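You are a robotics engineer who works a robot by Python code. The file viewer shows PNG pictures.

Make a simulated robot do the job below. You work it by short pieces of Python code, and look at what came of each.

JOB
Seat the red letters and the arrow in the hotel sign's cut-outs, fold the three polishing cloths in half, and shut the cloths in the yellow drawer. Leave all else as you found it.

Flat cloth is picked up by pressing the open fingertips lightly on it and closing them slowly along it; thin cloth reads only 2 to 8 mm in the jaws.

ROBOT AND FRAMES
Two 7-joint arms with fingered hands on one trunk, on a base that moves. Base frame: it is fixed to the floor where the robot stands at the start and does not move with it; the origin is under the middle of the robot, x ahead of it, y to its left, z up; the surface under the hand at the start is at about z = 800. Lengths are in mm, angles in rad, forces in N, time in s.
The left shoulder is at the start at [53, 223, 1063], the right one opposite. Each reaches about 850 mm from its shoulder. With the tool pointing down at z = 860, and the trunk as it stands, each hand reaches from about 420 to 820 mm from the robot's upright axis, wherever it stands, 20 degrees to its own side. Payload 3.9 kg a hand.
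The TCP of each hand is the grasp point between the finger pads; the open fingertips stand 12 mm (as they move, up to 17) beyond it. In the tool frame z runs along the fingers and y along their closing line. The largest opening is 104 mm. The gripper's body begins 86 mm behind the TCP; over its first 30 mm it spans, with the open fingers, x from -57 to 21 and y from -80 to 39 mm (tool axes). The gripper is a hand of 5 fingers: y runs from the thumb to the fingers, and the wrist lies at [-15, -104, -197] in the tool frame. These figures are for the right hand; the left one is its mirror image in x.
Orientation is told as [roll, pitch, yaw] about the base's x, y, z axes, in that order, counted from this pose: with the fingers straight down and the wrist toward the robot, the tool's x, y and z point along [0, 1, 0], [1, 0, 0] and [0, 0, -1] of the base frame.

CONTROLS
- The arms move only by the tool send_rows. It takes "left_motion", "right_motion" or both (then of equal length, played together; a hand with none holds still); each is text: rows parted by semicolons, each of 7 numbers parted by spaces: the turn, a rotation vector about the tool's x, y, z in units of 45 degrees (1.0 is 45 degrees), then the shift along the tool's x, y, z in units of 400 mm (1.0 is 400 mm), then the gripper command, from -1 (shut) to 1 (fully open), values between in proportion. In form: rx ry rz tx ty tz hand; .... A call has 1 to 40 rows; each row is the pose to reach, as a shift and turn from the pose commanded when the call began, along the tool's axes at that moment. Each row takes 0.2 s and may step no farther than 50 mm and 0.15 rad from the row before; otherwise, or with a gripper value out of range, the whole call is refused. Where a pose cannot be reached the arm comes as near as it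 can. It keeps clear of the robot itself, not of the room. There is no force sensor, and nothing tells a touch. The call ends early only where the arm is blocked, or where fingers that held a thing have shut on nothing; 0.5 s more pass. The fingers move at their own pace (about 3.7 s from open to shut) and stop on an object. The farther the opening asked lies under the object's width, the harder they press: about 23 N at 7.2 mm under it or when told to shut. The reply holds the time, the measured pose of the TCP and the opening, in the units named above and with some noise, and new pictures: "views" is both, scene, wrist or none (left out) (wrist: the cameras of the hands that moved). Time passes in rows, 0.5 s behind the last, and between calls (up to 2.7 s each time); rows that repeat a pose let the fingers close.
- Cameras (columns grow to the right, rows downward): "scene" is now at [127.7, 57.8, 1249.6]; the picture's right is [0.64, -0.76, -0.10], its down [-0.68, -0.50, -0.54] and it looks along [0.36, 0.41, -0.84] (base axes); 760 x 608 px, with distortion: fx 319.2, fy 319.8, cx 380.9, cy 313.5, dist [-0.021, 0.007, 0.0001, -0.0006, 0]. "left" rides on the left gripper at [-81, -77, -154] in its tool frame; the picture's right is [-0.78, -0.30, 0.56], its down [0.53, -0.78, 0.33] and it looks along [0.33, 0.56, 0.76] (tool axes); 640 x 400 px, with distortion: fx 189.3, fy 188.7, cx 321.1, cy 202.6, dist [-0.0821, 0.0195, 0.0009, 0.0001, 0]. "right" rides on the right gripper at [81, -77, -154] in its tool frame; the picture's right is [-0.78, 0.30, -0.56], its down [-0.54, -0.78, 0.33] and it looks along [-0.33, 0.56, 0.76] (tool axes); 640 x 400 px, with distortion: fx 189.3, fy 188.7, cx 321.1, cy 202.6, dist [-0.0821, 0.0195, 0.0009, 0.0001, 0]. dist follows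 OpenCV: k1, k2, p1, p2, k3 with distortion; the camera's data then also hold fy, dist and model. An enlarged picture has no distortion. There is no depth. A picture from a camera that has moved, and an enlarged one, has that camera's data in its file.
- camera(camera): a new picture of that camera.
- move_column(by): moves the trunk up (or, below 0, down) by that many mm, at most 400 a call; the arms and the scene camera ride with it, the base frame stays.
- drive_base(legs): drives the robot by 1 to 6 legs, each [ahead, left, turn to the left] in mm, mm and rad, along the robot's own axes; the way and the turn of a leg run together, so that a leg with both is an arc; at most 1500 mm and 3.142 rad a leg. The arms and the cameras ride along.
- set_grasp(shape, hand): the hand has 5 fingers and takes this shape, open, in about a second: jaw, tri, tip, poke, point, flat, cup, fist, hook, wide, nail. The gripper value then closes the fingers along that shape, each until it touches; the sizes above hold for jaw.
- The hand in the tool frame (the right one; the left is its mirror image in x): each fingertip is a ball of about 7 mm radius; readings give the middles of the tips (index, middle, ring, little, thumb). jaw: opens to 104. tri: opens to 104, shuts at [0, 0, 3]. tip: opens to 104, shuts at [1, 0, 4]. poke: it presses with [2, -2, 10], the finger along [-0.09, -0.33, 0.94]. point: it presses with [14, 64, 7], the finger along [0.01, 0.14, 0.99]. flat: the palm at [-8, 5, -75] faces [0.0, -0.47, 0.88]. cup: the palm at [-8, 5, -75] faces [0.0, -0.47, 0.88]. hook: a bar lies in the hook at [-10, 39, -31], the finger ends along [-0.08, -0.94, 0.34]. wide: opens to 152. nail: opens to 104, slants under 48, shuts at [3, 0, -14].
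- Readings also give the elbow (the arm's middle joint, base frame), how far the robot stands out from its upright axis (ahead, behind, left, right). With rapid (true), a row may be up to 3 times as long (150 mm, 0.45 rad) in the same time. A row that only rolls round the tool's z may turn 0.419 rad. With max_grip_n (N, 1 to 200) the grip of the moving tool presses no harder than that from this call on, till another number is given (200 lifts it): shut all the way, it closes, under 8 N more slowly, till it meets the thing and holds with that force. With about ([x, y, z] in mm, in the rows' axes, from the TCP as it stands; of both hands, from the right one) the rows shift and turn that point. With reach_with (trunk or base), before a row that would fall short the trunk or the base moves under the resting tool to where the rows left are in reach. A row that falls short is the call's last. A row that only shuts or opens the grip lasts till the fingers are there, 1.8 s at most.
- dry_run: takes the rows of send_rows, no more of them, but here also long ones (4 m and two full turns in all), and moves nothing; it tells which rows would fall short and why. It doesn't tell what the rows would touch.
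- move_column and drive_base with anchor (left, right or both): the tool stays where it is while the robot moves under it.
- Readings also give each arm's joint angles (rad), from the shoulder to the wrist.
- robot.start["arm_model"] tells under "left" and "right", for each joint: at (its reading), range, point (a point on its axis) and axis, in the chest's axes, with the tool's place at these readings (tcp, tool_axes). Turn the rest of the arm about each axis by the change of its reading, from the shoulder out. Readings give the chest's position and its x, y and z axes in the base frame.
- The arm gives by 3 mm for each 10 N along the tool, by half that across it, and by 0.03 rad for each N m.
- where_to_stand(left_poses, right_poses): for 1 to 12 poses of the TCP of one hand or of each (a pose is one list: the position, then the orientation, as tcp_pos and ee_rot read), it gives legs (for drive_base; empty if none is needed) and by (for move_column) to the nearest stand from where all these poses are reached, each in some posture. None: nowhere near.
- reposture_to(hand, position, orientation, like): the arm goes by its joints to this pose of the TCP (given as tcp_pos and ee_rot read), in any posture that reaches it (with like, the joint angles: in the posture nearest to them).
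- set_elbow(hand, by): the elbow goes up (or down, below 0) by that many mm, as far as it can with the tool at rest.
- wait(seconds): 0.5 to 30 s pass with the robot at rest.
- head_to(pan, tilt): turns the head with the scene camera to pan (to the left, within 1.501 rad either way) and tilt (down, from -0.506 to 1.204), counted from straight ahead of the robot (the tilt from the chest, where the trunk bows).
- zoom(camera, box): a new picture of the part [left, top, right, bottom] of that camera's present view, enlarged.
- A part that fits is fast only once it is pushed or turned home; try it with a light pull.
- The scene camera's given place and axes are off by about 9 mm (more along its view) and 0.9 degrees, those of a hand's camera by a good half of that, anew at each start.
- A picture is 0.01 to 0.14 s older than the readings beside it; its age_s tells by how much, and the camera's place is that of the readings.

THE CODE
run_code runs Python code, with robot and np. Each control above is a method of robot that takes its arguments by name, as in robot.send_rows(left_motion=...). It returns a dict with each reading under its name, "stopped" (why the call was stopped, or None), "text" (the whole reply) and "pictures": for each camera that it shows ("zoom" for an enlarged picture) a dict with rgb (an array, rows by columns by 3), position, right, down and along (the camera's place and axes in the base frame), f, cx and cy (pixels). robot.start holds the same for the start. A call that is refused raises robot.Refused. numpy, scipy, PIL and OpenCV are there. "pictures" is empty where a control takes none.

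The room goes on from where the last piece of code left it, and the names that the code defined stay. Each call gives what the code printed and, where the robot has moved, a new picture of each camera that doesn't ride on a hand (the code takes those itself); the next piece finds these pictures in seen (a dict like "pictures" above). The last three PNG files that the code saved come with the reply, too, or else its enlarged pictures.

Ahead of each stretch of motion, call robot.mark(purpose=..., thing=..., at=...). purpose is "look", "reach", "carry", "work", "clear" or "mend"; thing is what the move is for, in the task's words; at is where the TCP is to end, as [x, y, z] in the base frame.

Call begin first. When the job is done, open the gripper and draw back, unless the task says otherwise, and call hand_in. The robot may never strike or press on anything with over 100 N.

Request:
begin()

```text
The code runs in /workdir/runs/start0.
clock: 0.0
left_tcp_pos: [331.4, 439.6, 932.3]
left_ee_rot: [0.0, 0.0, 0.0]
left_opening: 103.6
left_shape: jaw
left_fingertips: [[-5.9, 57.7, 1.9], [10.6, 59.0, 4.2], [28.0, 60.9, 0.1], [43.3, 57.0, -19.1], [0.0, -58.6, 1.8]]
left_joint angles: [1.159, 2.105, -0.951, 2.299, 1.644, -0.86, 0.354]
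left_elbow: [-69.0, 513.0, 1154.0]
right_tcp_pos: [427.7, 85.3, 937.4]
right_ee_rot: [-0.002, 0.003, 0.0]
right_opening: 103.6
right_shape: jaw
right_fingertips: [[5.9, 57.7, 3.5], [-11.3, 58.9, 3.9], [-27.9, 59.2, -0.1], [-42.8, 57.4, -19.2], [0.3, -59.2, 1.9]]
right_joint angles: [1.92, 0.084, -1.51, 1.883, -1.991, 1.721, -1.388]
right_elbow: [375.0, -231.0, 1128.0]
trunk travel left (down, up): [-186.0, 206.0]
robot x, y, heading: [-0.7, 4.6, 0.004]
stands out: [500.0, 420.0, 580.0, 290.0]
chest position: [14.3, 2.4, 1068.0]
chest axes: [[0.9884, -0.0003, -0.1516], [0.0, 1.0, -0.0023], [0.1516, 0.0023, 0.9884]]
head pan, tilt: [0.705, 0.88]
at 0 s; pictures: scene
```

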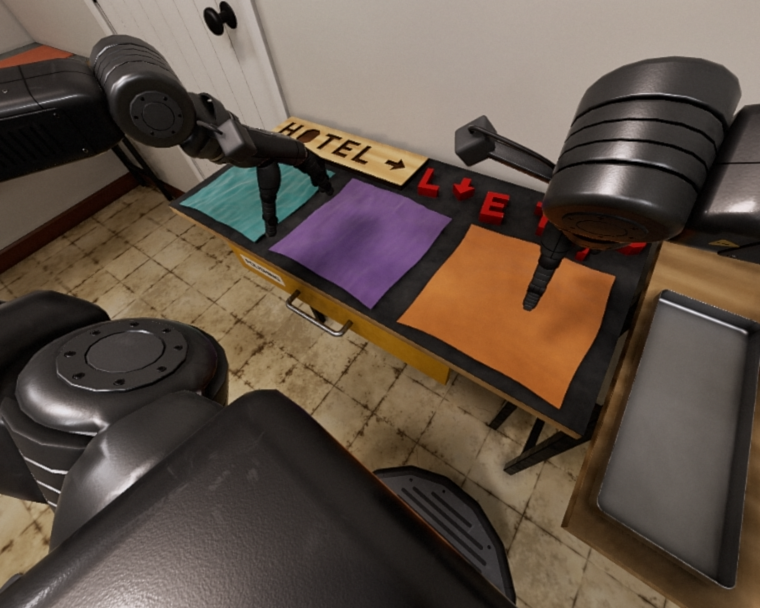

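```python
import json, cv2
from PIL import Image
print({k:v for k,v in robot.start.items() if k not in('pictures','text')})
print(robot.start['text'])
p=robot.start['pictures']
for k,v in p.items(): print(k,{a:b for a,b in v.items() if a!='rgb'})
def save(pic,name):
    Image.fromarray(pic['rgb']).save(name)
L=robot.camera(camera='left'); R=robot.camera(camera='right')
print(L['text'])
save(L['pictures']['left'],'l.png'); save(R['pictures']['right'],'r.png')
for r in (L,R):
  for k,v in r['pictures'].items(): print(k,{a:b for a,b in v.items() if a!='rgb'})
z=robot.zoom(camera='scene',box=[260,100,520,240]); save(z['pictures']['zoom'],'z.png')
print({a:b for a,b in z['pictures']['zoom'].items() if a!='rgb'}, z['pictures']['zoom']['rgb'].shape)
```

```text
{'stopped': None, 'clock': 0.0, 'left_tcp_pos': [331.4, 439.6, 932.3], 'left_ee_rot': [0.0, 0.0, 0.0], 'left_opening': 103.6, 'left_shape': 'jaw', 'left_fingertips': [[-5.9, 57.7, 1.9], [10.6, 59.0, 4.2], [28.0, 60.9, 0.1], [43.3, 57.0, -19.1], [0.0, -58.6, 1.8]], 'left_joint angles': [1.159, 2.105, -0.951, 2.299, 1.644, -0.86, 0.354], 'left_elbow': [-69.0, 513.0, 1154.0], 'right_tcp_pos': [427.7, 85.3, 937.4], 'right_ee_rot': [-0.002, 0.003, 0.0], 'right_opening': 103.6, 'right_shape': 'jaw', 'right_fingertips': [[5.9, 57.7, 3.5], [-11.3, 58.9, 3.9], [-27.9, 59.2, -0.1], [-42.8, 57.4, -19.2], [0.3, -59.2, 1.9]], 'right_joint angles': [1.92, 0.084, -1.51, 1.883, -1.991, 1.721, -1.388], 'right_elbow': [375.0, -231.0, 1128.0], 'trunk travel left (down, up)': [-186.0, 206.0], 'robot x, y, heading': [-0.7, 4.6, 0.004], 'stands out': [500.0, 420.0, 580.0, 290.0], 'chest position': [14.3, 2.4, 1068.0], 'chest axes': [[0.9884, -0.0003, -0.1516], [0.0, 1.0, -0.0023], [0.1516, 0.0023, 0.9884]], 'head pan, tilt': [0.705, 0.88], 'arm_model':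 {'left': {'at': [1.15942, 2.10399, -0.95103, 2.2979, 1.6434, -0.8608, 0.35465], 'range': [[-1.15192, 2.96706], [-0.40143, 2.56563], [-2.56563, 2.56563], [0.03491, 2.51327], [-2.86234, 2.86234], [-2.00713, 2.00713], [-3.00197, 3.00197]], 'point': [[39.4, 151.1, 0.9], [39.4, 220.6, 1.1], [-6.4, 305.2, 21.2], [-95.9, 510.8, 73.3], [2.0, 503.7, 84.9], [200.1, 449.6, 95.8], [239.5, 449.8, 57.4]], 'axis': [[0.0003, -1.0, -0.0023], [0.3995, -0.0019, 0.9167], [0.4663, -0.8606, -0.205], [0.1333, 0.2975, -0.9454], [-0.9633, 0.2631, -0.0531], [-0.242, -0.9369, -0.2522], [-0.716, -0.003, 0.6981]], 'slides': [False, False, False, False, False, False, False], 'tcp': [333.2, 435.4, -83.4], 'tool_axes': [[-0.0005, 1.0, 0.0038], [0.9884, -0.0001, 0.1517], [0.1517, 0.0039, -0.9884]]}, 'right': {'at': [1.91951, 0.08378, -1.51023, 1.88304, -1.99177, 1.7202, -1.38841], 'range': [[-1.15192, 2.96706], [-0.40143, 2.56563], [-2.56563, 2.56563], [0.03491, 2.51327], [-2.86234, 2.86234], [-2.00713, 2.00713], [-3.00197, 3.00197]], 'point': [[39.5, -156.0, 0.2], [39.5, -225.5, 0.1], [131.6, -233.7, 33.5], [347.5, -233.2, 113.4], [343.1, -134.6, 118.4], [295.2, 65.4, 114.0], [334.5, 65.5, 75.5]], 'axis': [[0.0003, -1.0, -0.0023], [0.342, 0.0022, -0.9397], [0.9364, -0.0842, 0.3406], [-0.3462, -0.0626, 0.9361], [-0.2329, 0.9723, -0.0211], [-0.688, -0.1801, -0.703], [0.7143, 0.0028, -0.6998]], 'slides': [False, False, False, False, False, False, False], 'tcp': [427.9, 81.0, -65.4], 'tool_axes': [[-0.0011, 1.0, 0.0029], [0.9888, 0.0006, 0.1494], [0.1494, 0.003, -0.9888]]}}}
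clock: 0.0
left_tcp_pos: [331.4, 439.6, 932.3]
left_ee_rot: [0.0, 0.0, 0.0]
left_opening: 103.6
left_shape: jaw
left_fingertips: [[-5.9, 57.7, 1.9], [10.6, 59.0, 4.2], [28.0, 60.9, 0.1], [43.3, 57.0, -19.1], [0.0, -58.6, 1.8]]
left_joint angles: [1.159, 2.105, -0.951, 2.299, 1.644, -0.86, 0.354]
left_elbow: [-69.0, 513.0, 1154.0]
right_tcp_pos: [427.7, 85.3, 937.4]
right_ee_rot: [-0.002, 0.003, 0.0]
right_opening: 103.6
right_shape: jaw
right_fingertips: [[5.9, 57.7, 3.5], [-11.3, 58.9, 3.9], [-27.9, 59.2, -0.1], [-42.8, 57.4, -19.2], [0.3, -59.2, 1.9]]
right_joint angles: [1.92, 0.084, -1.51, 1.883, -1.991, 1.721, -1.388]
right_elbow: [375.0, -231.0, 1128.0]
trunk travel left (down, up): [-186.0, 206.0]
robot x, y, heading: [-0.7, 4.6, 0.004]
stands out: [500.0, 420.0, 580.0, 290.0]
chest position: [14.3, 2.4, 1068.0]
chest axes: [[0.9884, -0.0003, -0.1516], [0.0, 1.0, -0.0023], [0.1516, 0.0023, 0.9884]]
head pan, tilt: [0.705, 0.88]
scene {'position': array([ 127.7,   57.8, 1249.6]), 'right': array([ 0.6401, -0.7622, -0.0964]), 'down': array([-0.6769, -0.5002, -0.5399]), 'along': array([ 0.3633,  0.4109, -0.8362]), 'f': 319.2, 'cx': 380.9, 'cy': 313.5, 'fy': 319.8, 'dist': array([-0.021 ,  0.007 ,  0.0001, -0.0006,  0.    ]), 'model': 'radial', 'age_s': 0.022}
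right {'position': array([ 351.4,  166. , 1091.1]), 'right': array([ 0.2978, -0.7755,  0.5568]), 'down': array([-0.7769, -0.5358, -0.3308]), 'along': array([ 0.5549, -0.3341, -0.762 ]), 'f': 189.3, 'cx': 321.1, 'cy': 202.6, 'fy': 188.7, 'dist': array([-0.0821,  0.0195,  0.0009,  0.0001,  0.    ]), 'model': 'radial', 'age_s': 0.047}
left {'position': array([ 254.9,  358.9, 1087.1]), 'right': array([-0.2956, -0.7761, -0.5571]), 'down': array([-0.7768,  0.5348, -0.3327]), 'along': array([ 0.5561,  0.3344, -0.7608]), 'f': 189.3, 'cx': 321.1, 'cy': 202.6, 'fy': 188.7, 'dist': array([-0.0821,  0.0195,  0.0009,  0.0001,  0.    ]), 'model': 'radial', 'age_s': 0.039}
taken
left {'position': array([ 254.9,  358.9, 1087.1]), 'right': array([-0.2956, -0.7761, -0.5571]), 'down': array([-0.7768,  0.5348, -0.3327]), 'along': array([ 0.5561,  0.3344, -0.7608]), 'f': 189.3, 'cx': 321.1, 'cy': 202.6, 'fy': 188.7, 'dist': array([-0.0821,  0.0195,  0.0009,  0.0001,  0.    ]), 'model': 'radial', 'age_s': 0.039}
right {'position': array([ 351.4,  166. , 1091.1]), 'right': array([ 0.2978, -0.7755,  0.5568]), 'down': array([-0.7769, -0.5358, -0.3308]), 'along': array([ 0.5549, -0.3341, -0.762 ]), 'f': 189.3, 'cx': 321.1, 'cy': 202.6, 'fy': 188.7, 'dist': array([-0.0821,  0.0195,  0.0009,  0.0001,  0.    ]), 'model': 'radial', 'age_s': 0.047}
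{'position': array([ 127.7,   57.8, 1249.6]), 'right': array([ 0.6401, -0.7622, -0.0964]), 'down': array([-0.6769, -0.5002, -0.5399]), 'along': array([ 0.3633,  0.4109, -0.8362]), 'f': 923.2, 'cx': 352.5, 'cy': 721.2, 'age_s': 0.022} (607, 760, 3)
at 0 s; pictures: l.png, r.png, z.png
```

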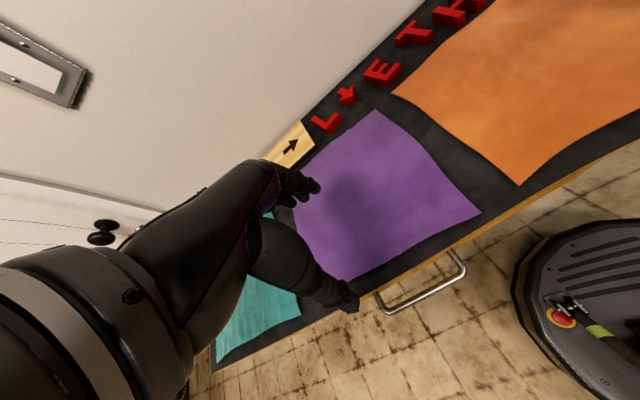

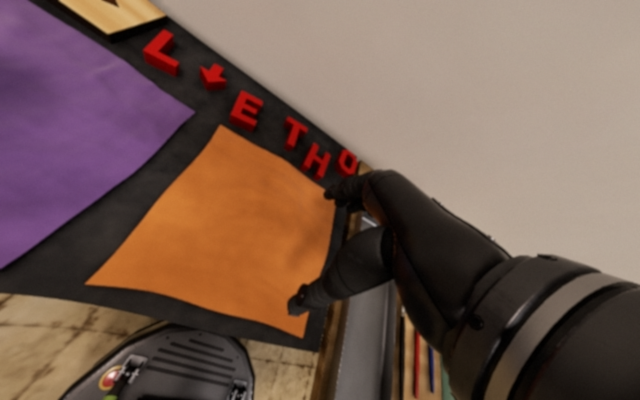

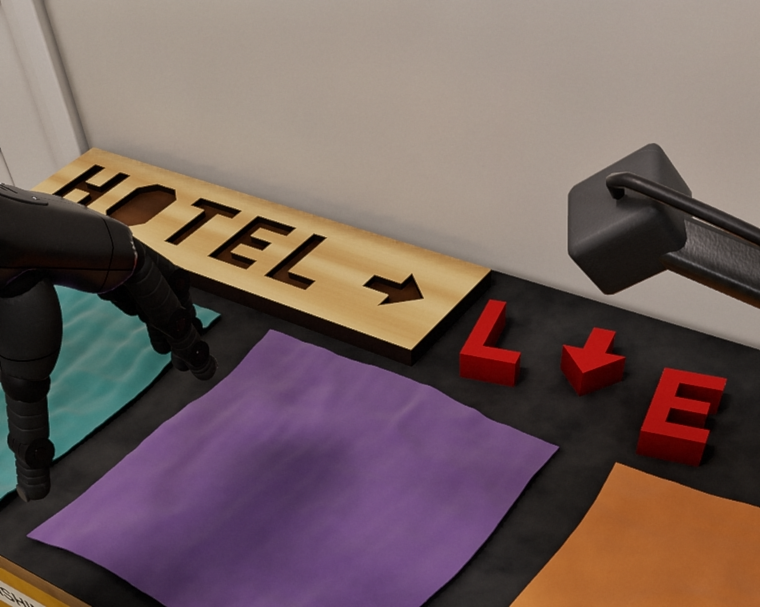

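```python
from scipy.spatial.transform import Rotation as Rot
def camR(p): return np.array([p['right'],p['down'],p['along']],float)
def proj(p,X):
    X=np.asarray(X,float); sh=X.shape[:-1]
    c=(X.reshape(-1,3)-np.array(p['position']))@camR(p).T
    z=np.where(c[:,2]>1e-3,c[:,2],np.nan)
    x=c[:,0]/z; y=c[:,1]/z
    if 'dist' in p and p['dist'] is not None:
        k1,k2,p1,p2,k3=p['dist']; r2=x*x+y*y
        rad=1+k1*r2+k2*r2*r2+k3*r2**3
        x,y=x*rad+2*p1*x*y+p2*(r2+2*x*x), y*rad+p1*(r2+2*y*y)+2*p2*x*y
    u=p['f']*x+p['cx']; v=p.get('fy',p['f'])*y+p['cy']
    return np.stack([u,v],-1).reshape(sh+(2,))
def ray(p,uv):
    uv=np.asarray(uv,float).reshape(-1,2)
    x=(uv[:,0]-p['cx'])/p['f']; y=(uv[:,1]-p['cy'])/p.get('fy',p['f'])
    if 'dist' in p and p['dist'] is not None:
        k1,k2,p1,p2,k3=p['dist']; x0,y0=x.copy(),y.copy()
        for _ in range(30):
            r2=x*x+y*y; rad=1+k1*r2+k2*r2*r2+k3*r2**3
            x=(x0-(2*p1*x*y+p2*(r2+2*x*x)))/rad; y=(y0-(p1*(r2+2*y*y)+2*p2*x*y))/rad
    d=np.stack([x,y,np.ones_like(x)],-1)@camR(p)
    return d/np.linalg.norm(d,axis=1,keepdims=True)
def hit(p,uv,z):
    d=ray(p,uv); o=np.array(p['position'],float)
    return o+d*((z-o[2])/d[:,2])[:,None]
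def tri(obs):
    A=np.zeros((3,3));b=np.zeros(3)
    for p,uv in obs:
        d=ray(p,uv)[0]; M=np.eye(3)-np.outer(d,d); A+=M; b+=M@np.array(p['position'],float)
    X=np.linalg.solve(A,b)
    res=[np.linalg.norm(np.cross(ray(p,uv)[0],X-p['position'])) for p,uv in obs]
    return X,res
def ortho(p,xr,yr,z,s=1.0,grid=50,name=None):
    # picture up = +x, picture left = +y
    xs=np.arange(xr[1],xr[0],-1/s); ys=np.arange(yr[1],yr[0],-1/s)
    X=np.stack(list(np.meshgrid(xs,ys,indexing='ij'))+[np.full((len(xs),len(ys)),z)],-1)
    uv=np.nan_to_num(proj(p,X),nan=-10).astype(np.float32)
    im=cv2.remap(p['rgb'],uv[...,0],uv[...,1],cv2.INTER_CUBIC)
    if grid: im=addgrid(im,xr,yr,s,grid)
    if name: Image.fromarray(im).save(name)
    return im
def addgrid(im,xr,yr,s,grid):
    im=im.copy(); ov=im.copy()
    for x in np.arange(np.ceil(xr[0]/grid)*grid,xr[1],grid):
        r=int(round((xr[1]-x)*s)); cv2.line(ov,(0,r),(im.shape[1],r),(255,255,255),1)
    for y in np.arange(np.ceil(yr[0]/grid)*grid,yr[1],grid):
        c=int(round((yr[1]-y)*s)); cv2.line(ov,(c,0),(c,im.shape[0]),(255,255,255),1)
    im=cv2.addWeighted(im,0.75,ov,0.25,0)
    for x in np.arange(np.ceil(xr[0]/grid)*grid,xr[1],grid):
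        r=int(round((xr[1]-x)*s)); cv2.putText(im,str(int(x)),(2,r-2),0,0.38,(0,255,255),1)
    for y in np.arange(np.ceil(yr[0]/grid)*grid,yr[1],grid):
        c=int(round((yr[1]-y)*s)); cv2.putText(im,str(int(y)),(c+2,10),0,0.38,(0,255,255),1)
    return im
S0=robot.camera(camera='scene')['pictures']['scene']; L0=L['pictures']['left']; R0=R['pictures']['right']
ortho(S0,(150,750),(-300,1000),800,1,name='a.png');ortho(L0,(150,750),(-300,1000),800,1,name='b.png');ortho(R0,(150,750),(-300,1000),800,1,name='c.png');
```

```text
at 0 s; pictures: a.png, b.png, c.png
```

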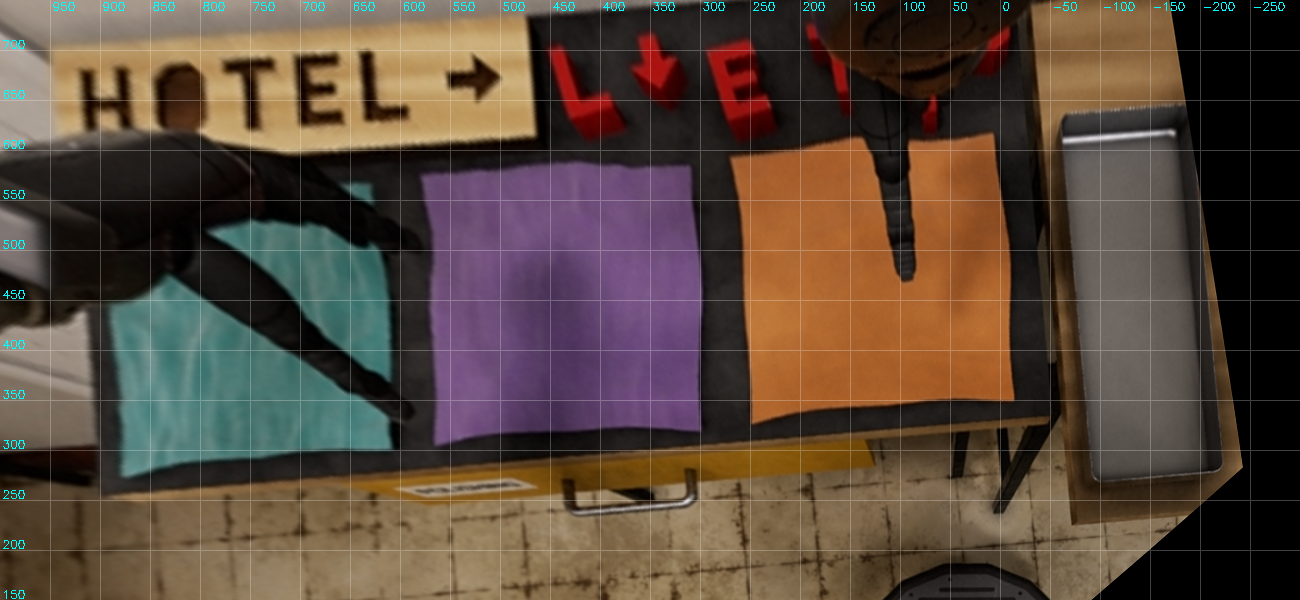

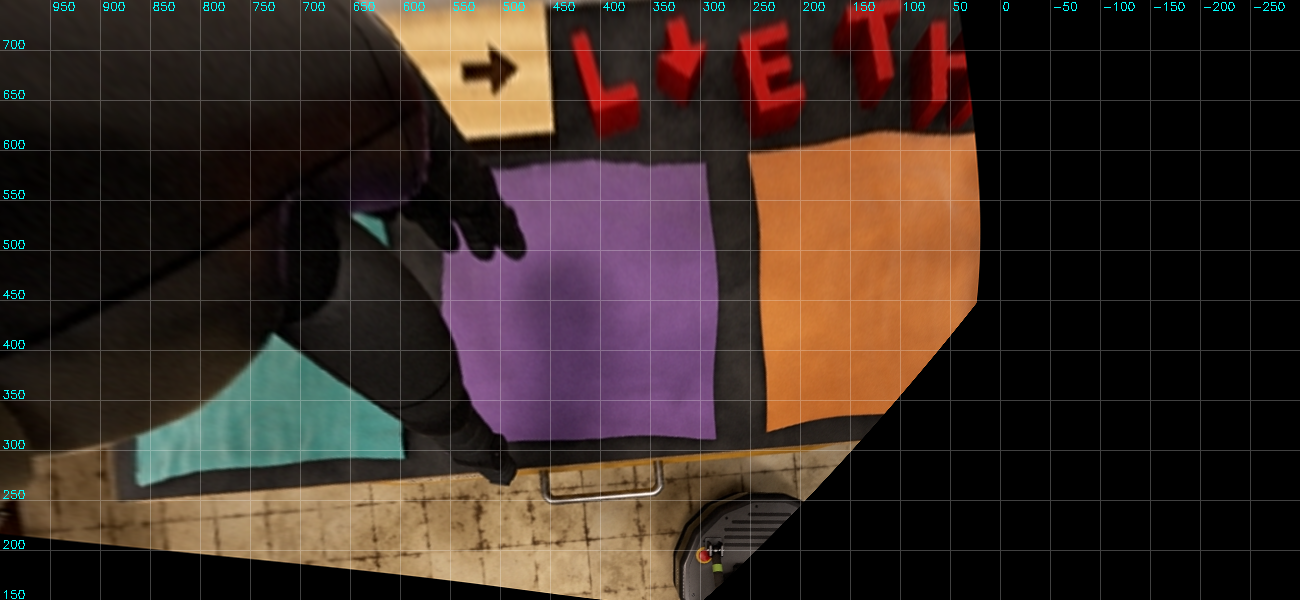

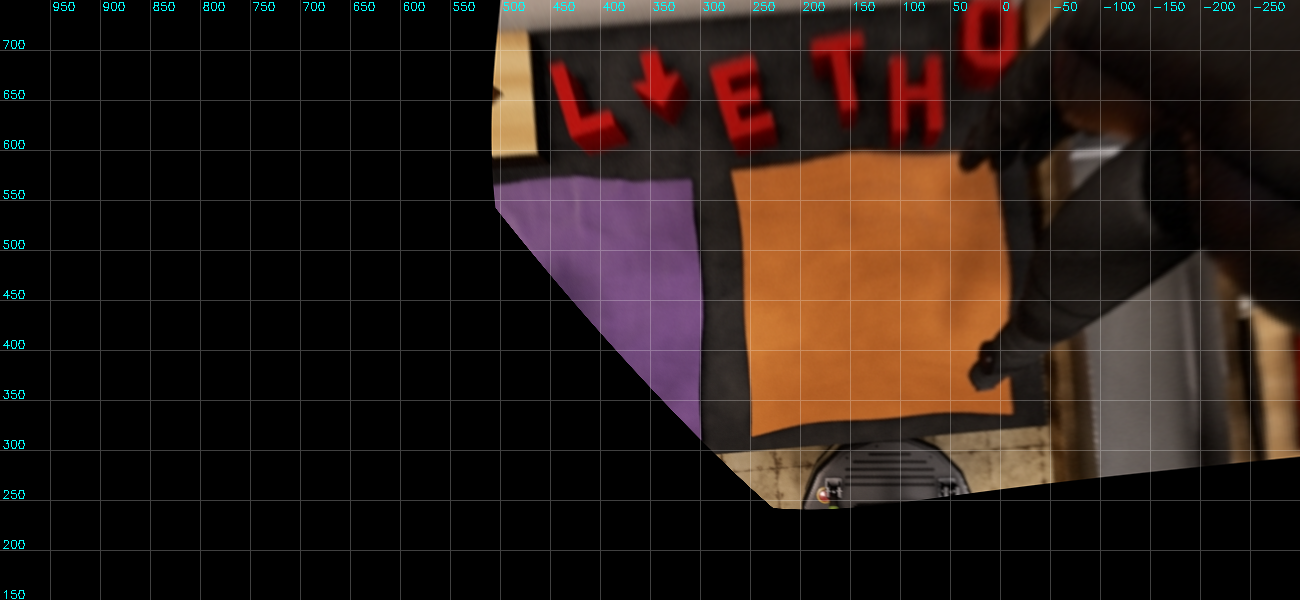

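```python
def zoom(cam,box,name=None):
    p=robot.zoom(camera=cam,box=[float(b) for b in box])['pictures']['zoom']
    if name: save(p,name)
    return p
Zs1=zoom('scene',[270,105,430,200],'a.png')
Zs2=zoom('scene',[400,145,530,249],'b.png')
Zs3=zoom('scene',[220,230,470,400],'c.png')
```

```text
at 0 s; pictures: a.png, b.png, c.png
```

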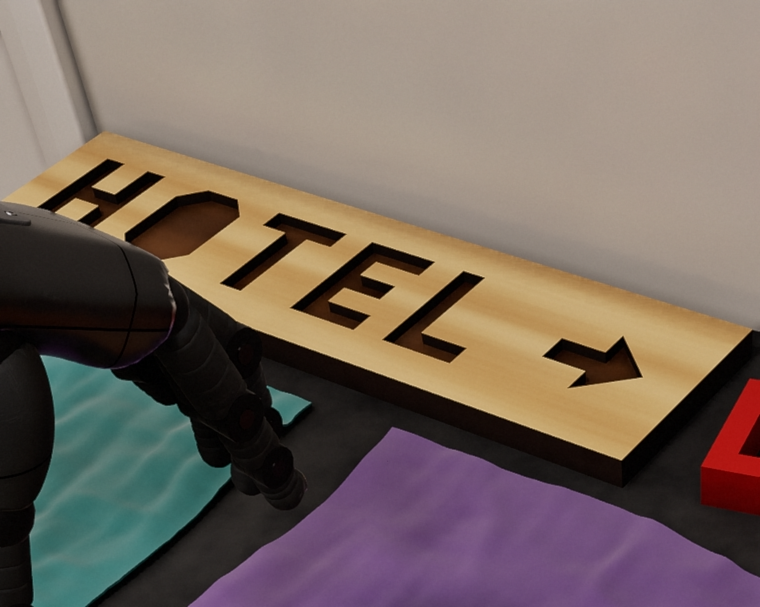

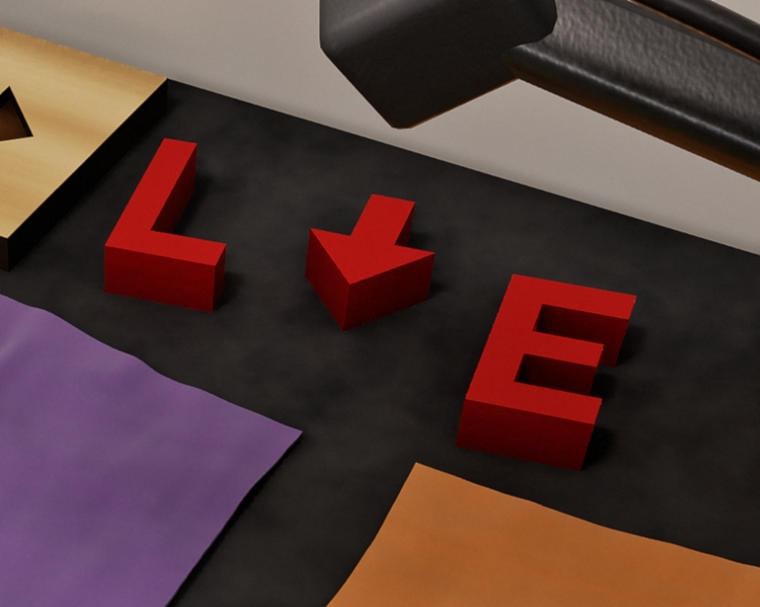

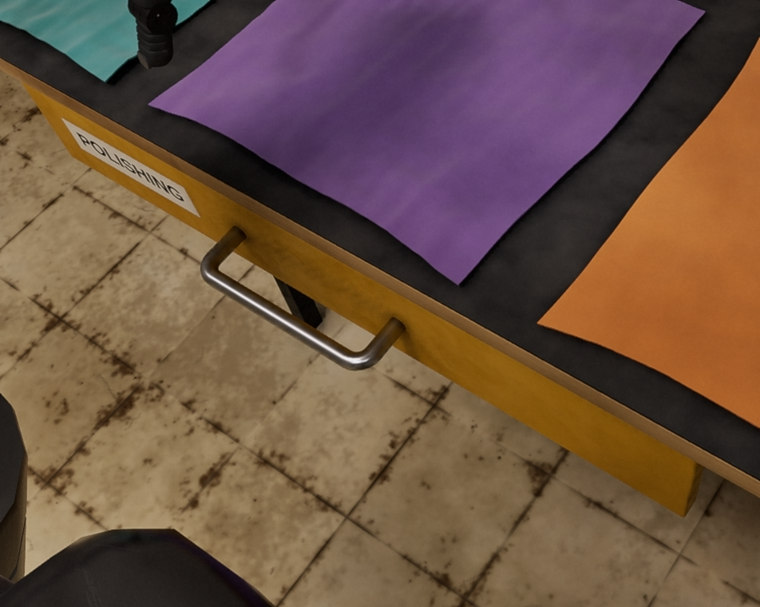

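```python
Zr1=zoom('right',[125,15,285,135],'a.png')
Zr2=zoom('right',[250,100,380,200],'b.png')
Zl1=zoom('left',[260,20,460,170],'c.png')
```

```text
at 0 s; pictures: a.png, b.png, c.png
```

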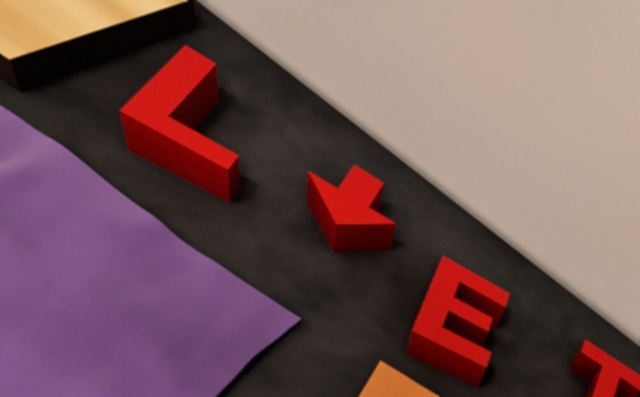

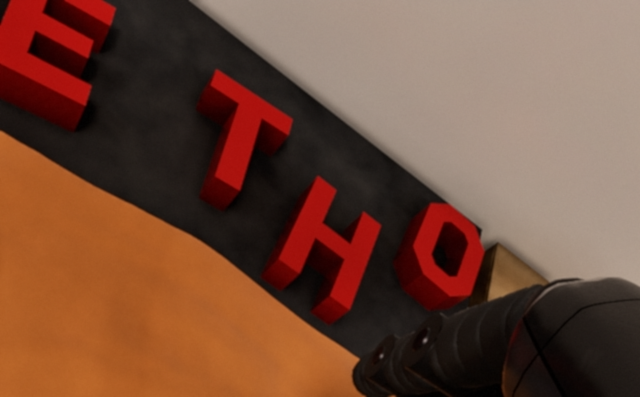

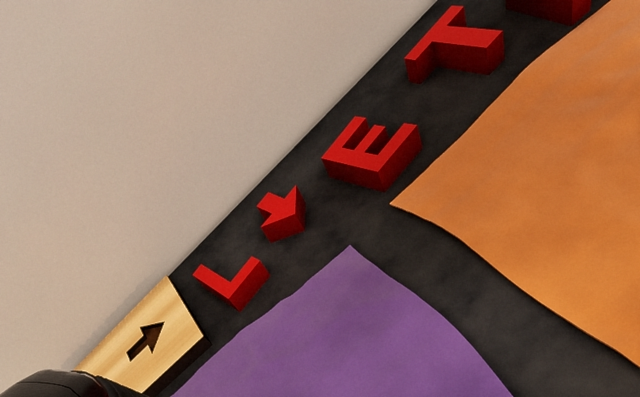

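```python
pts={
'L_top_farleft':[(Zs2,(164,139)),(Zr1,(186,45)),(Zl1,(193,272))],
'L_top_nearleft':[(Zs2,(104,245)),(Zr1,(120,111)),(Zl1,(229,300))],
'L_bot_nearleft':[(Zs2,(105,291)),(Zr1,(130,150)),(Zl1,(240,311))],
'L_top_nearright':[(Zs2,(216,265)),(Zr1,(229,169)),(Zl1,(261,264))],
'A_tip_top':[(Zs2,(350,284)),(Zr1,(336,225)),(Zl1,(298,211))],
'A_tip_bot':[(Zs2,(344,329)),(Zr1,(334,252)),(Zl1,(303,231))],
'E_top_nearleft':[(Zs2,(465,400)),(Zr1,(412,330)),(Zl1,(378,170))],
'E_top_farleft':[(Zs2,(513,274)),(Zr1,(443,256)),(Zl1,(322,157))],
'purple_far_right':[(Zs2,(302,432)),(Zr1,(301,319)),(Zl1,(350,245))],
'orange_far_left':[(Zs2,(416,463)),(Zr1,(380,361)),(Zl1,(390,204))],
'sign_near_right_top':[(Zs2,(8,238)),(Zr1,(12,59)),(Zl1,(203,336))],
'sign_near_right_bot':[(Zs2,(8,269)),(Zr1,(22,90))],
}
for k,o in pts.items():
    X,res=tri(o); print(k,X.round(1),np.round(res,1))
print(robot.where_to_stand(left_poses=[[700,10,830,0,0,0.1],[650,890,830,0,0,0.08]])['text'])
print(robot.where_to_stand(right_poses=[[700,10,830,0,0,0.1],[650,890,830,0,0,0.08]])['text'])
print(hit(S0,[[375,470],[420,468],[470,490],[505,550],[514,600]],200).round())
print(hit(S0,[[375,470],[420,468],[470,490],[505,550],[514,600]],300).round())
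print(tri([(L0,(565,315)),(R0,(110,380))]))
```

```text
L_top_farleft [646.1 415.4 838.9] [2.3 4.6 3. ]
L_top_nearleft [587.  399.6 834.9] [3.3 4.  1.3]
L_bot_nearleft [586.2 398.3 817.7] [2.7 4.  2. ]
L_top_nearright [600.  361.4 833.3] [3.9 3.5 0.8]
A_tip_top [609.  313.8 840.3] [3.3 4.5 2. ]
A_tip_bot [614.7 317.  817.2] [3.2 4.8 2.5]
E_top_nearleft [582.7 254.7 838.7] [3.2 4.5 2.5]
E_top_farleft [644.7 273.1 838.7] [3.3 5.1 2.8]
purple_far_right [559.7 298.3 820.3] [3.  3.8 1.8]
orange_far_left [566.  259.8 821.7] [3.5 4.1 1.6]
sign_near_right_top [578.5 436.2 829.4] [2.8 3.8 1.6]
sign_near_right_bot [560.4 418.3 834.9] [2.1 2.1]
legs: [[300.0, 225.0, 0.0]]
by: 100.0
legs: [[225.0, 600.0, 0.0], [0.0, 0.0, 0.524]]
by: 100.0
[[ 146.  229.  200.]
 [ 235.  128.  200.]
 [ 278.  -16.  200.]
 [ 217. -159.  200.]
 [ 143. -224.  200.]]
[[ 144.  212.  300.]
 [ 225.  121.  300.]
 [ 264.   -9.  300.]
 [ 209. -138.  300.]
 [ 141. -197.  300.]]
(array([106.32160278, 190.74757181, 365.67269492]), [np.float64(0.014730837624047572), np.float64(0.014730837624080763)])
at 0 s; pictures: scene
```

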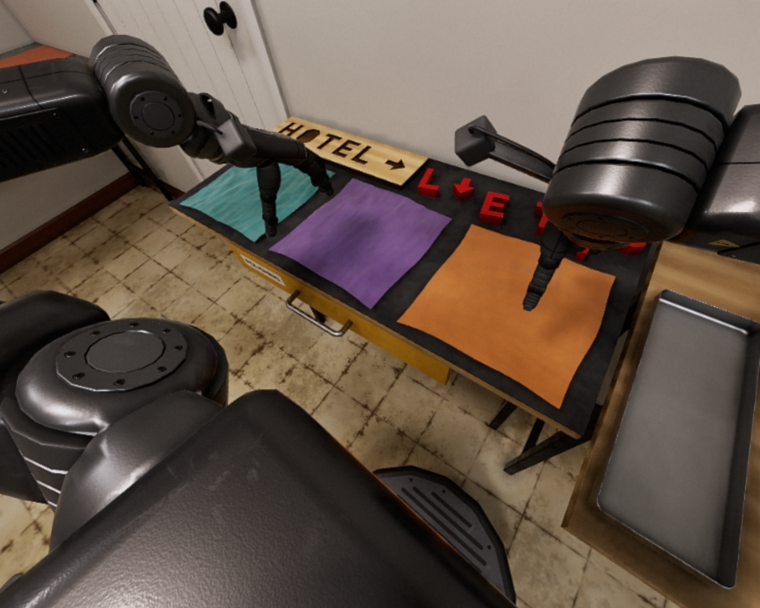

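```python
from scipy.optimize import least_squares
AM=robot.start['arm_model']
R00=np.array([[0,1,0],[1,0,0],[0,0,-1]],float).T
def rpy2R(r): return Rot.from_euler('xyz',r).as_matrix()@R00
def R2rpy(Rm): return Rot.from_matrix(Rm@R00.T).as_euler('xyz')
def fk(h,q,full=False):
    m=AM[h]; Rm=np.eye(3); t=np.zeros(3); P=[]
    for i in range(7):
        a=np.array(m['axis'][i]); a=a/np.linalg.norm(a); p=np.array(m['point'][i])
        P.append(Rm@p+t)
        th=q[i]-m['at'][i]; K=np.array([[0,-a[2],a[1]],[a[2],0,-a[0]],[-a[1],a[0],0]])
        Ri=np.eye(3)+np.sin(th)*K+(1-np.cos(th))*K@K
        t=Rm@(p-Ri@p)+t; Rm=Rm@Ri
    out=(Rm@np.array(m['tcp'])+t, Rm@np.array(m['tool_axes']).T)
    return out+(np.array(P),) if full else out
def chest_at(x,y,yaw,dz=0,pitch=0.1522,dx=15):
    Rz=Rot.from_euler('z',yaw).as_matrix()
    return np.array([x,y,0])+Rz@np.array([dx,-2,1068+dz]), Rz@Rot.from_euler('y',pitch).as_matrix()
def ik(h,chest,pos,Rt,q0=None,margin=0.05):
    cp,cR=chest; m=AM[h]; rg=np.array(m['range'])
    q0=np.array(m['at'] if q0 is None else q0); q0=np.clip(q0,rg[:,0]+margin+1e-3,rg[:,1]-margin-1e-3)
    pt=cR.T@(np.array(pos)-cp); Rr=cR.T@Rt
    def f(q):
        p,Rm=fk(h,q)
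        return np.r_[p-pt,300*Rot.from_matrix(Rm@Rr.T).as_rotvec(),0.5*(q-q0)]
    s=least_squares(f,q0,bounds=(rg[:,0]+margin,rg[:,1]-margin),max_nfev=60)
    return s.x,np.linalg.norm(s.fun[:6])
targets={'pL':(620,405,.25),'pA':(645,325,-1.37),'pE':(620,245,.28),'pT':(645,160,.12),'pH':(615,105,0),'pO':(670,20,0),
 'sA':(639,505,.08),'sL':(632,603,.08),'sE':(630,650,.08),'sT':(627,712,.08),'sO':(622,775,.08),'sH':(618,830,.08)}
for h,stands in (('left',[(0,225,.08),(60,225,.08),(60,200,0),(100,225,.08),(60,300,-.2)]),('right',[(0,620,.08),(40,620,.08),(60,620,0.08),(40,560,.3)])):
  for st in stands:
    ch=chest_at(*st); out=[]
    for k,(x,y,yaw) in targets.items():
        q,e=ik(h,ch,[x,y,835],rpy2R([0,0,yaw])); out.append(f"{k}:{e:.0f}/{q[3]:.1f}")
    print(h,st,' '.join(out))
```

```text
left (0, 225, 0.08) pL:0/1.5 pA:0/0.7 pE:154/1.9 pT:0/0.9 pH:240/2.0 pO:60/0.7 sA:0/1.4 sL:0/1.3 sE:0/1.3 sT:0/1.1 sO:0/0.9 sH:0/0.6
left (60, 225, 0.08) pL:16/1.8 pA:0/1.2 pE:131/2.0 pT:193/2.0 pH:220/2.1 pO:306/2.0 sA:0/1.7 sL:0/1.6 sE:0/1.6 sT:0/1.4 sO:0/1.2 sH:0/1.0
left (60, 200, 0) pL:0/1.9 pA:0/1.3 pE:84/2.0 pT:145/2.0 pH:171/2.0 pO:0/0.8 sA:0/1.8 sL:0/1.7 sE:0/1.6 sT:0/1.4 sO:0/1.2 sH:0/1.0
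left (100, 225, 0.08) pL:0/2.0 pA:0/1.4 pE:120/2.1 pT:181/2.1 pH:210/2.1 pO:293/2.1 sA:0/1.9 sL:0/1.8 sE:0/1.7 sT:0/1.6 sO:0/1.4 sH:0/1.2
left (60, 300, -0.2) pL:0/2.0 pA:0/1.5 pE:91/2.0 pT:150/1.9 pH:181/2.0 pO:9/0.6 sA:0/2.0 sL:0/2.0 sE:0/1.9 sT:0/1.8 sO:0/1.7 sH:0/1.5
right (0, 620, 0.08) pL:0/1.7 pA:0/1.2 pE:8/1.5 pT:21/1.3 pH:15/1.3 pO:72/1.1 sA:0/1.6 sL:0/1.5 sE:0/1.4 sT:0/1.2 sO:0/1.0 sH:0/0.7
right (40, 620, 0.08) pL:0/1.8 pA:0/1.4 pE:0/1.7 pT:11/1.5 pH:8/1.5 pO:61/1.2 sA:0/1.8 sL:0/1.7 sE:0/1.6 sT:0/1.4 sO:0/1.2 sH:0/1.0
right (60, 620, 0.08) pL:0/1.9 pA:0/1.5 pE:0/1.7 pT:7/1.5 pH:5/1.5 pO:57/1.3 sA:0/1.8 sL:0/1.7 sE:0/1.6 sT:0/1.5 sO:0/1.3 sH:0/1.1
right (40, 560, 0.3) pL:0/2.0 pA:0/1.7 pE:0/1.9 pT:0/1.7 pH:0/1.7 pO:33/1.4 sA:0/1.9 sL:0/1.8 sE:0/1.7 sT:0/1.5 sO:0/1.3 sH:0/1.0
at 0 s; pictures: none, as the robot has not moved
```

```python
rng=np.random.default_rng(0)
def ik_all(h,chest,pos,Rt,n=12):
    rg=np.array(AM[h]['range']); S=[]
    for i in range(n):
        q0=rng.uniform(rg[:,0],rg[:,1])
        q,e=ik(h,chest,pos,Rt,q0)
        q,e=ik(h,chest,pos,Rt,q)
        S.append((e,q))
    S.sort(key=lambda a:a[0]); return S
def elbow(h,chest,q):
    P=fk(h,q,True)[2]; return chest[0]+P@chest[1].T
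np.set_printoptions(precision=2,suppress=True,linewidth=160)
ch=chest_at(60,225,.08)
for k in ('pO','pH','pE','pL','sH'):
    x,y,yaw=targets[k]
    S=ik_all('left',ch,[x,y,835],rpy2R([0,0,yaw]),8)
    for e,q in S[:5]: print(k,round(e,1),q,elbow('left',ch,q)[3].round(),elbow('left',ch,q)[5].round())
```

```text
pO 33.9 [ 1.64 -0.35 -1.57  0.88  0.88 -1.24  1.26] [ 406.  340. 1039.] [ 548.   73. 1029.]
pO 33.9 [ 1.64 -0.35 -1.57  0.88 -2.26  1.23 -1.89] [ 406.  340. 1039.] [ 548.   73. 1029.]
pO 33.9 [ 1.64 -0.35 -1.57  0.88 -2.26  1.23 -1.89] [ 406.  340. 1039.] [ 548.   73. 1029.]
pO 230.0 [ 1.06 -0.35 -0.28  0.94 -2.81  1.11  2.95] [357. 350. 889.] [631. 244. 965.]
pO 236.5 [ 1.68 -0.35  2.52  0.08 -2.14 -0.97 -0.  ] [ 414.  371. 1034.] [ 707.  292. 1018.]
pH 0.0 [ 1.65 -0.13 -1.57  1.28  0.86 -1.42  1.39] [ 422.  410. 1039.] [ 511.  120. 1032.]
pH 0.0 [ 2.1  -0.27 -2.16  1.28 -1.71  0.96 -1.53] [ 397.  367. 1167.] [ 511.  120. 1032.]
pH 0.0 [ 1.26 -0.23 -1.07  1.28  0.32 -1.66  1.04] [388. 378. 930.] [ 511.  120. 1032.]
pH 212.8 [ 1.72 -0.35  2.52  0.08  0.83  1.12 -2.95] [ 415.  371. 1046.] [ 708.  293. 1041.]
pH 219.8 [-1.1   2.52  1.2   2.07  0.97 -0.86  1.62] [ 346.  645. 1143.] [ 444.  369. 1062.]
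pE 0.0 [ 1.85  0.17 -1.82  1.58 -2.1   1.39 -1.42] [ 417.  509. 1100.] [ 516.  231. 1032.]
pE 0.0 [ 2.19 -0.01 -2.27  1.58  1.37 -1.    1.88] [ 395.  452. 1200.] [ 516.  231. 1032.]
pE 0.0 [ 1.21  0.07 -1.02  1.58 -2.8   1.84 -1.96] [386. 477. 912.] [ 516.  231. 1032.]
pE 0.0 [ 0.97 -0.14 -0.68  1.58 -0.09 -1.88  0.83] [347. 408. 854.] [ 516.  231. 1032.]
pE 0.0 [ 0.84 -0.35 -0.45  1.58 -0.41 -1.82  0.56] [312. 344. 838.] [ 516.  231. 1032.]
pL 0.0 [ 1.4   0.61 -1.25  1.8   0.73 -1.56  1.24] [348. 641. 981.] [ 515.  394. 1032.]
pL 0.0 [ 0.84  0.08 -0.35  1.8   0.   -1.85  0.49] [317. 486. 823.] [ 515.  394. 1032.]
pL 15.8 [-1.1   2.52  1.07  1.85  1.04 -1.09  1.59] [ 346.  645. 1140.] [ 506.  410. 1036.]
pL 15.8 [-1.1   2.52  1.07  1.85  1.04 -1.09  1.59] [ 346.  645. 1140.] [ 506.  410. 1036.]
pL 123.7 [ 2.22 -0.35  2.52  1.47 -1.59 -0.73 -0.99] [ 385.  368. 1198.] [ 582.  532. 1036.]
sH 0.0 [ 1.21  1.07 -0.76  1.01  1.31 -1.09 -0.21] [228. 739. 993.] [ 513.  837. 1032.]
sH 0.0 [2.08 0.36 2.34 1.01 1.46 0.87 1.71] [ 374.  597. 1155.] [ 513.  837. 1032.]
sH 0.0 [ 1.64  1.15 -1.56  1.01  1.69 -0.87 -0.19] [ 223.  750. 1052.] [ 513.  837. 1032.]
sH 0.0 [ 1.58  1.15 -1.45  1.01  1.64 -0.9  -0.19] [ 223.  750. 1045.] [ 513.  837. 1032.]
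sH 0.0 [2.15 0.44 2.52 1.01 1.23 0.76 1.75] [ 356.  617. 1171.] [ 513.  837. 1032.]
at 0 s; pictures: none, as the robot has not moved
```

```python
qL=np.array([1.6,0.3,-1.5,1.3,1.0,-1.3,1.0])
for st in [(60,200,0),(60,180,0),(70,220,-.1),(60,240,-.15),(80,200,-0.05),(50,200,-.1)]:
    ch=chest_at(*st); out=[]
    for k in ('pO','pH','pA','pL','sO','sH'):
        x,y,yaw=targets[k]
        q,e=ik('left',ch,[x,y,835],rpy2R([0,0,yaw]),qL); out.append(f"{k}:{e:.0f}/q2 {q[1]:.2f} q4 {q[3]:.2f}")
    print(st,' | '.join(out))
print(hit(S0,[[510,470],[600,420],[492,425],[540,390]],0).round())
zoom('scene',[380,330,680,570],'a.png'); zoom('right',[0,250,320,400],'b.png'); zoom('left',[340,150,640,400],'c.png');
```

```text
(60, 200, 0) pO:0/q2 -0.31 q4 0.83 | pH:0/q2 0.05 q4 1.46 | pA:0/q2 0.62 q4 1.30 | pL:0/q2 0.83 q4 1.89 | sO:0/q2 1.30 q4 1.20 | sH:0/q2 1.25 q4 0.95
(60, 180, 0) pO:0/q2 -0.23 q4 0.94 | pH:0/q2 0.11 q4 1.51 | pA:0/q2 0.66 q4 1.30 | pL:0/q2 0.88 q4 1.89 | sO:0/q2 1.28 q4 1.11 | sH:0/q2 1.21 q4 0.83
(70, 220, -0.1) pO:0/q2 -0.20 q4 0.95 | pH:0/q2 0.12 q4 1.54 | pA:0/q2 0.76 q4 1.47 | pL:0/q2 0.94 q4 2.01 | sO:0/q2 1.51 q4 1.39 | sH:0/q2 1.49 q4 1.17
(60, 240, -0.15) pO:0/q2 -0.22 q4 0.86 | pH:0/q2 0.13 q4 1.49 | pA:0/q2 0.78 q4 1.47 | pL:0/q2 0.95 q4 2.00 | sO:0/q2 1.57 q4 1.44 | sH:0/q2 1.56 q4 1.25
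(80, 200, -0.05) pO:0/q2 -0.19 q4 1.03 | pH:0/q2 0.12 q4 1.58 | pA:0/q2 0.74 q4 1.47 | pL:0/q2 0.94 q4 2.01 | sO:0/q2 1.45 q4 1.32 | sH:0/q2 1.42 q4 1.09
(50, 200, -0.1) pO:0/q2 -0.16 q4 0.94 | pH:0/q2 0.18 q4 1.52 | pA:0/q2 0.77 q4 1.36 | pL:0/q2 0.96 q4 1.93 | sO:0/q2 1.44 q4 1.22 | sH:0/q2 1.39 q4 0.98
[[ 446. -103.    0.]
 [ 796. -272.    0.]
 [ 541.   21.    0.]
 [ 770.  -56.    0.]]
at 0 s; pictures: a.png, b.png, c.png
```

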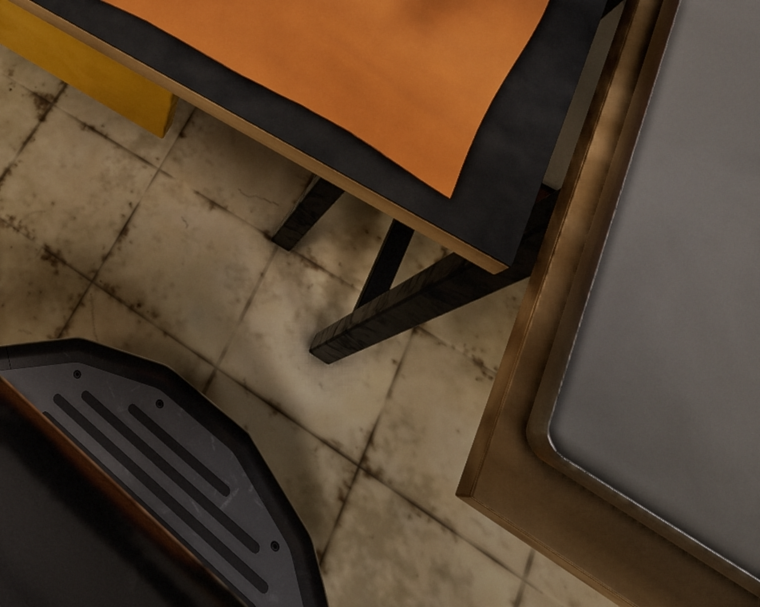

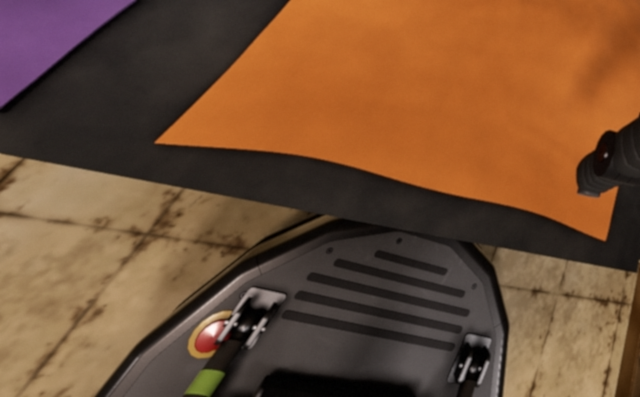

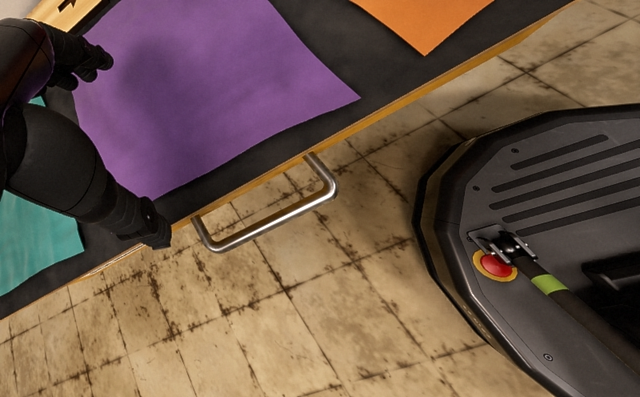

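```python
for i in range(3):
    p=robot.camera(camera='left')['pictures']['left']; print(p['position'],np.round(p['right'],4).tolist(),p['age_s'])
    p=robot.camera(camera='scene')['pictures']['scene']; print(p['position'],np.round(p['right'],4).tolist())
SZ={'scene':(760,608),'left':(640,400),'right':(640,400)}
def zoom_at(cam,full,X,pad=8,minw=None,name=None):
    uv=proj(full,np.array(X,float).reshape(-1,3)); W,H=SZ[cam]
    lo=np.nanmin(uv,0)-pad; hi=np.nanmax(uv,0)+pad; c=(lo+hi)/2
    w=max(hi[0]-lo[0],(hi[1]-lo[1])*W/H,minw or W/6); w=min(w,W-1); h=w*H/W
    c[0]=np.clip(c[0],w/2,W-w/2); c[1]=np.clip(c[1],h/2,H-h/2)
    p=zoom(cam,[c[0]-w/2,c[1]-h/2,c[0]+w/2,c[1]+h/2],name); p['cam']=cam
    return p
def box3(x,y,z,r,rz=15): return [[x+a*r,y+b*r,z+c*rz] for a in(-1,1) for b in(-1,1) for c in(-1,1)]
APP={'L':(620,392),'A':(632,320),'E':(618,245),'T':(640,160),'H':(615,88),'O':(668,20),
     'sA':(639,499),'sL':(632,590),'sE':(630,648),'sT':(627,712),'sO':(622,775),'sH':(618,845)}
VIEWS=[]
def grab(tag,cam,keys,r=42):
    full=robot.camera(camera=cam)['pictures'][cam]; full['cam']=cam; out={'tag':tag,'cam':cam,'full':full,'z':{}}
    W,H=SZ[cam]
    for k in keys:
        x,y=APP[k]; uv=proj(full,[x,y,825])
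        if not(np.all(np.isfinite(uv)) and 10<uv[0]<W-10 and 10<uv[1]<H-10): continue
        out['z'][k]=zoom_at(cam,full,box3(x,y,825,r))
    VIEWS.append(out); return out
v=grab('start','scene',['L','A','E','sA','sL','sE','sT','sO','sH']); 
v2=grab('start','left',['L','A','E','T','sA']); v3=grab('start','right',['L','A','E','T','H','O'])
def mosaic(ims,cols,name,scale=1):
    h=max(i.shape[0] for i in ims); w=max(i.shape[1] for i in ims); rows=-(-len(ims)//cols)
    M=np.zeros((rows*h,cols*w,3),np.uint8)
    for n,i in enumerate(ims): M[n//cols*h:n//cols*h+i.shape[0],n%cols*w:n%cols*w+i.shape[1]]=i
    if scale!=1: M=cv2.resize(M,None,fx=scale,fy=scale,interpolation=cv2.INTER_AREA)
    Image.fromarray(M).save(name)
def oz(p,k,z,r=50,s=4,grid=10):
    x,y=APP[k]; return ortho(p,(x-r,x+r),(y-r,y+r),z,s,grid)
mosaic([oz(v['z'][k],k,835) for k in 'LAE']+[oz(v3['z'][k],k,835) for k in 'THO'],3,'a.png')
mosaic([oz(v['z'][k],k,827) for k in ['sH','sO','sT','sE','sL','sA']],3,'b.png')
```

```text
[ 254.9  358.9 1087.1] [-0.2956, -0.7761, -0.5571] 0.039
[ 127.7   57.8 1249.6] [0.6401, -0.7622, -0.0964]
[ 254.9  358.9 1087.1] [-0.2956, -0.7761, -0.5571] 0.039
[ 127.7   57.8 1249.6] [0.6401, -0.7622, -0.0964]
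[ 254.9  358.9 1087.1] [-0.2956, -0.7761, -0.5571] 0.039
[ 127.7   57.8 1249.6] [0.6401, -0.7622, -0.0964]
at 0 s; pictures: a.png, b.png
```

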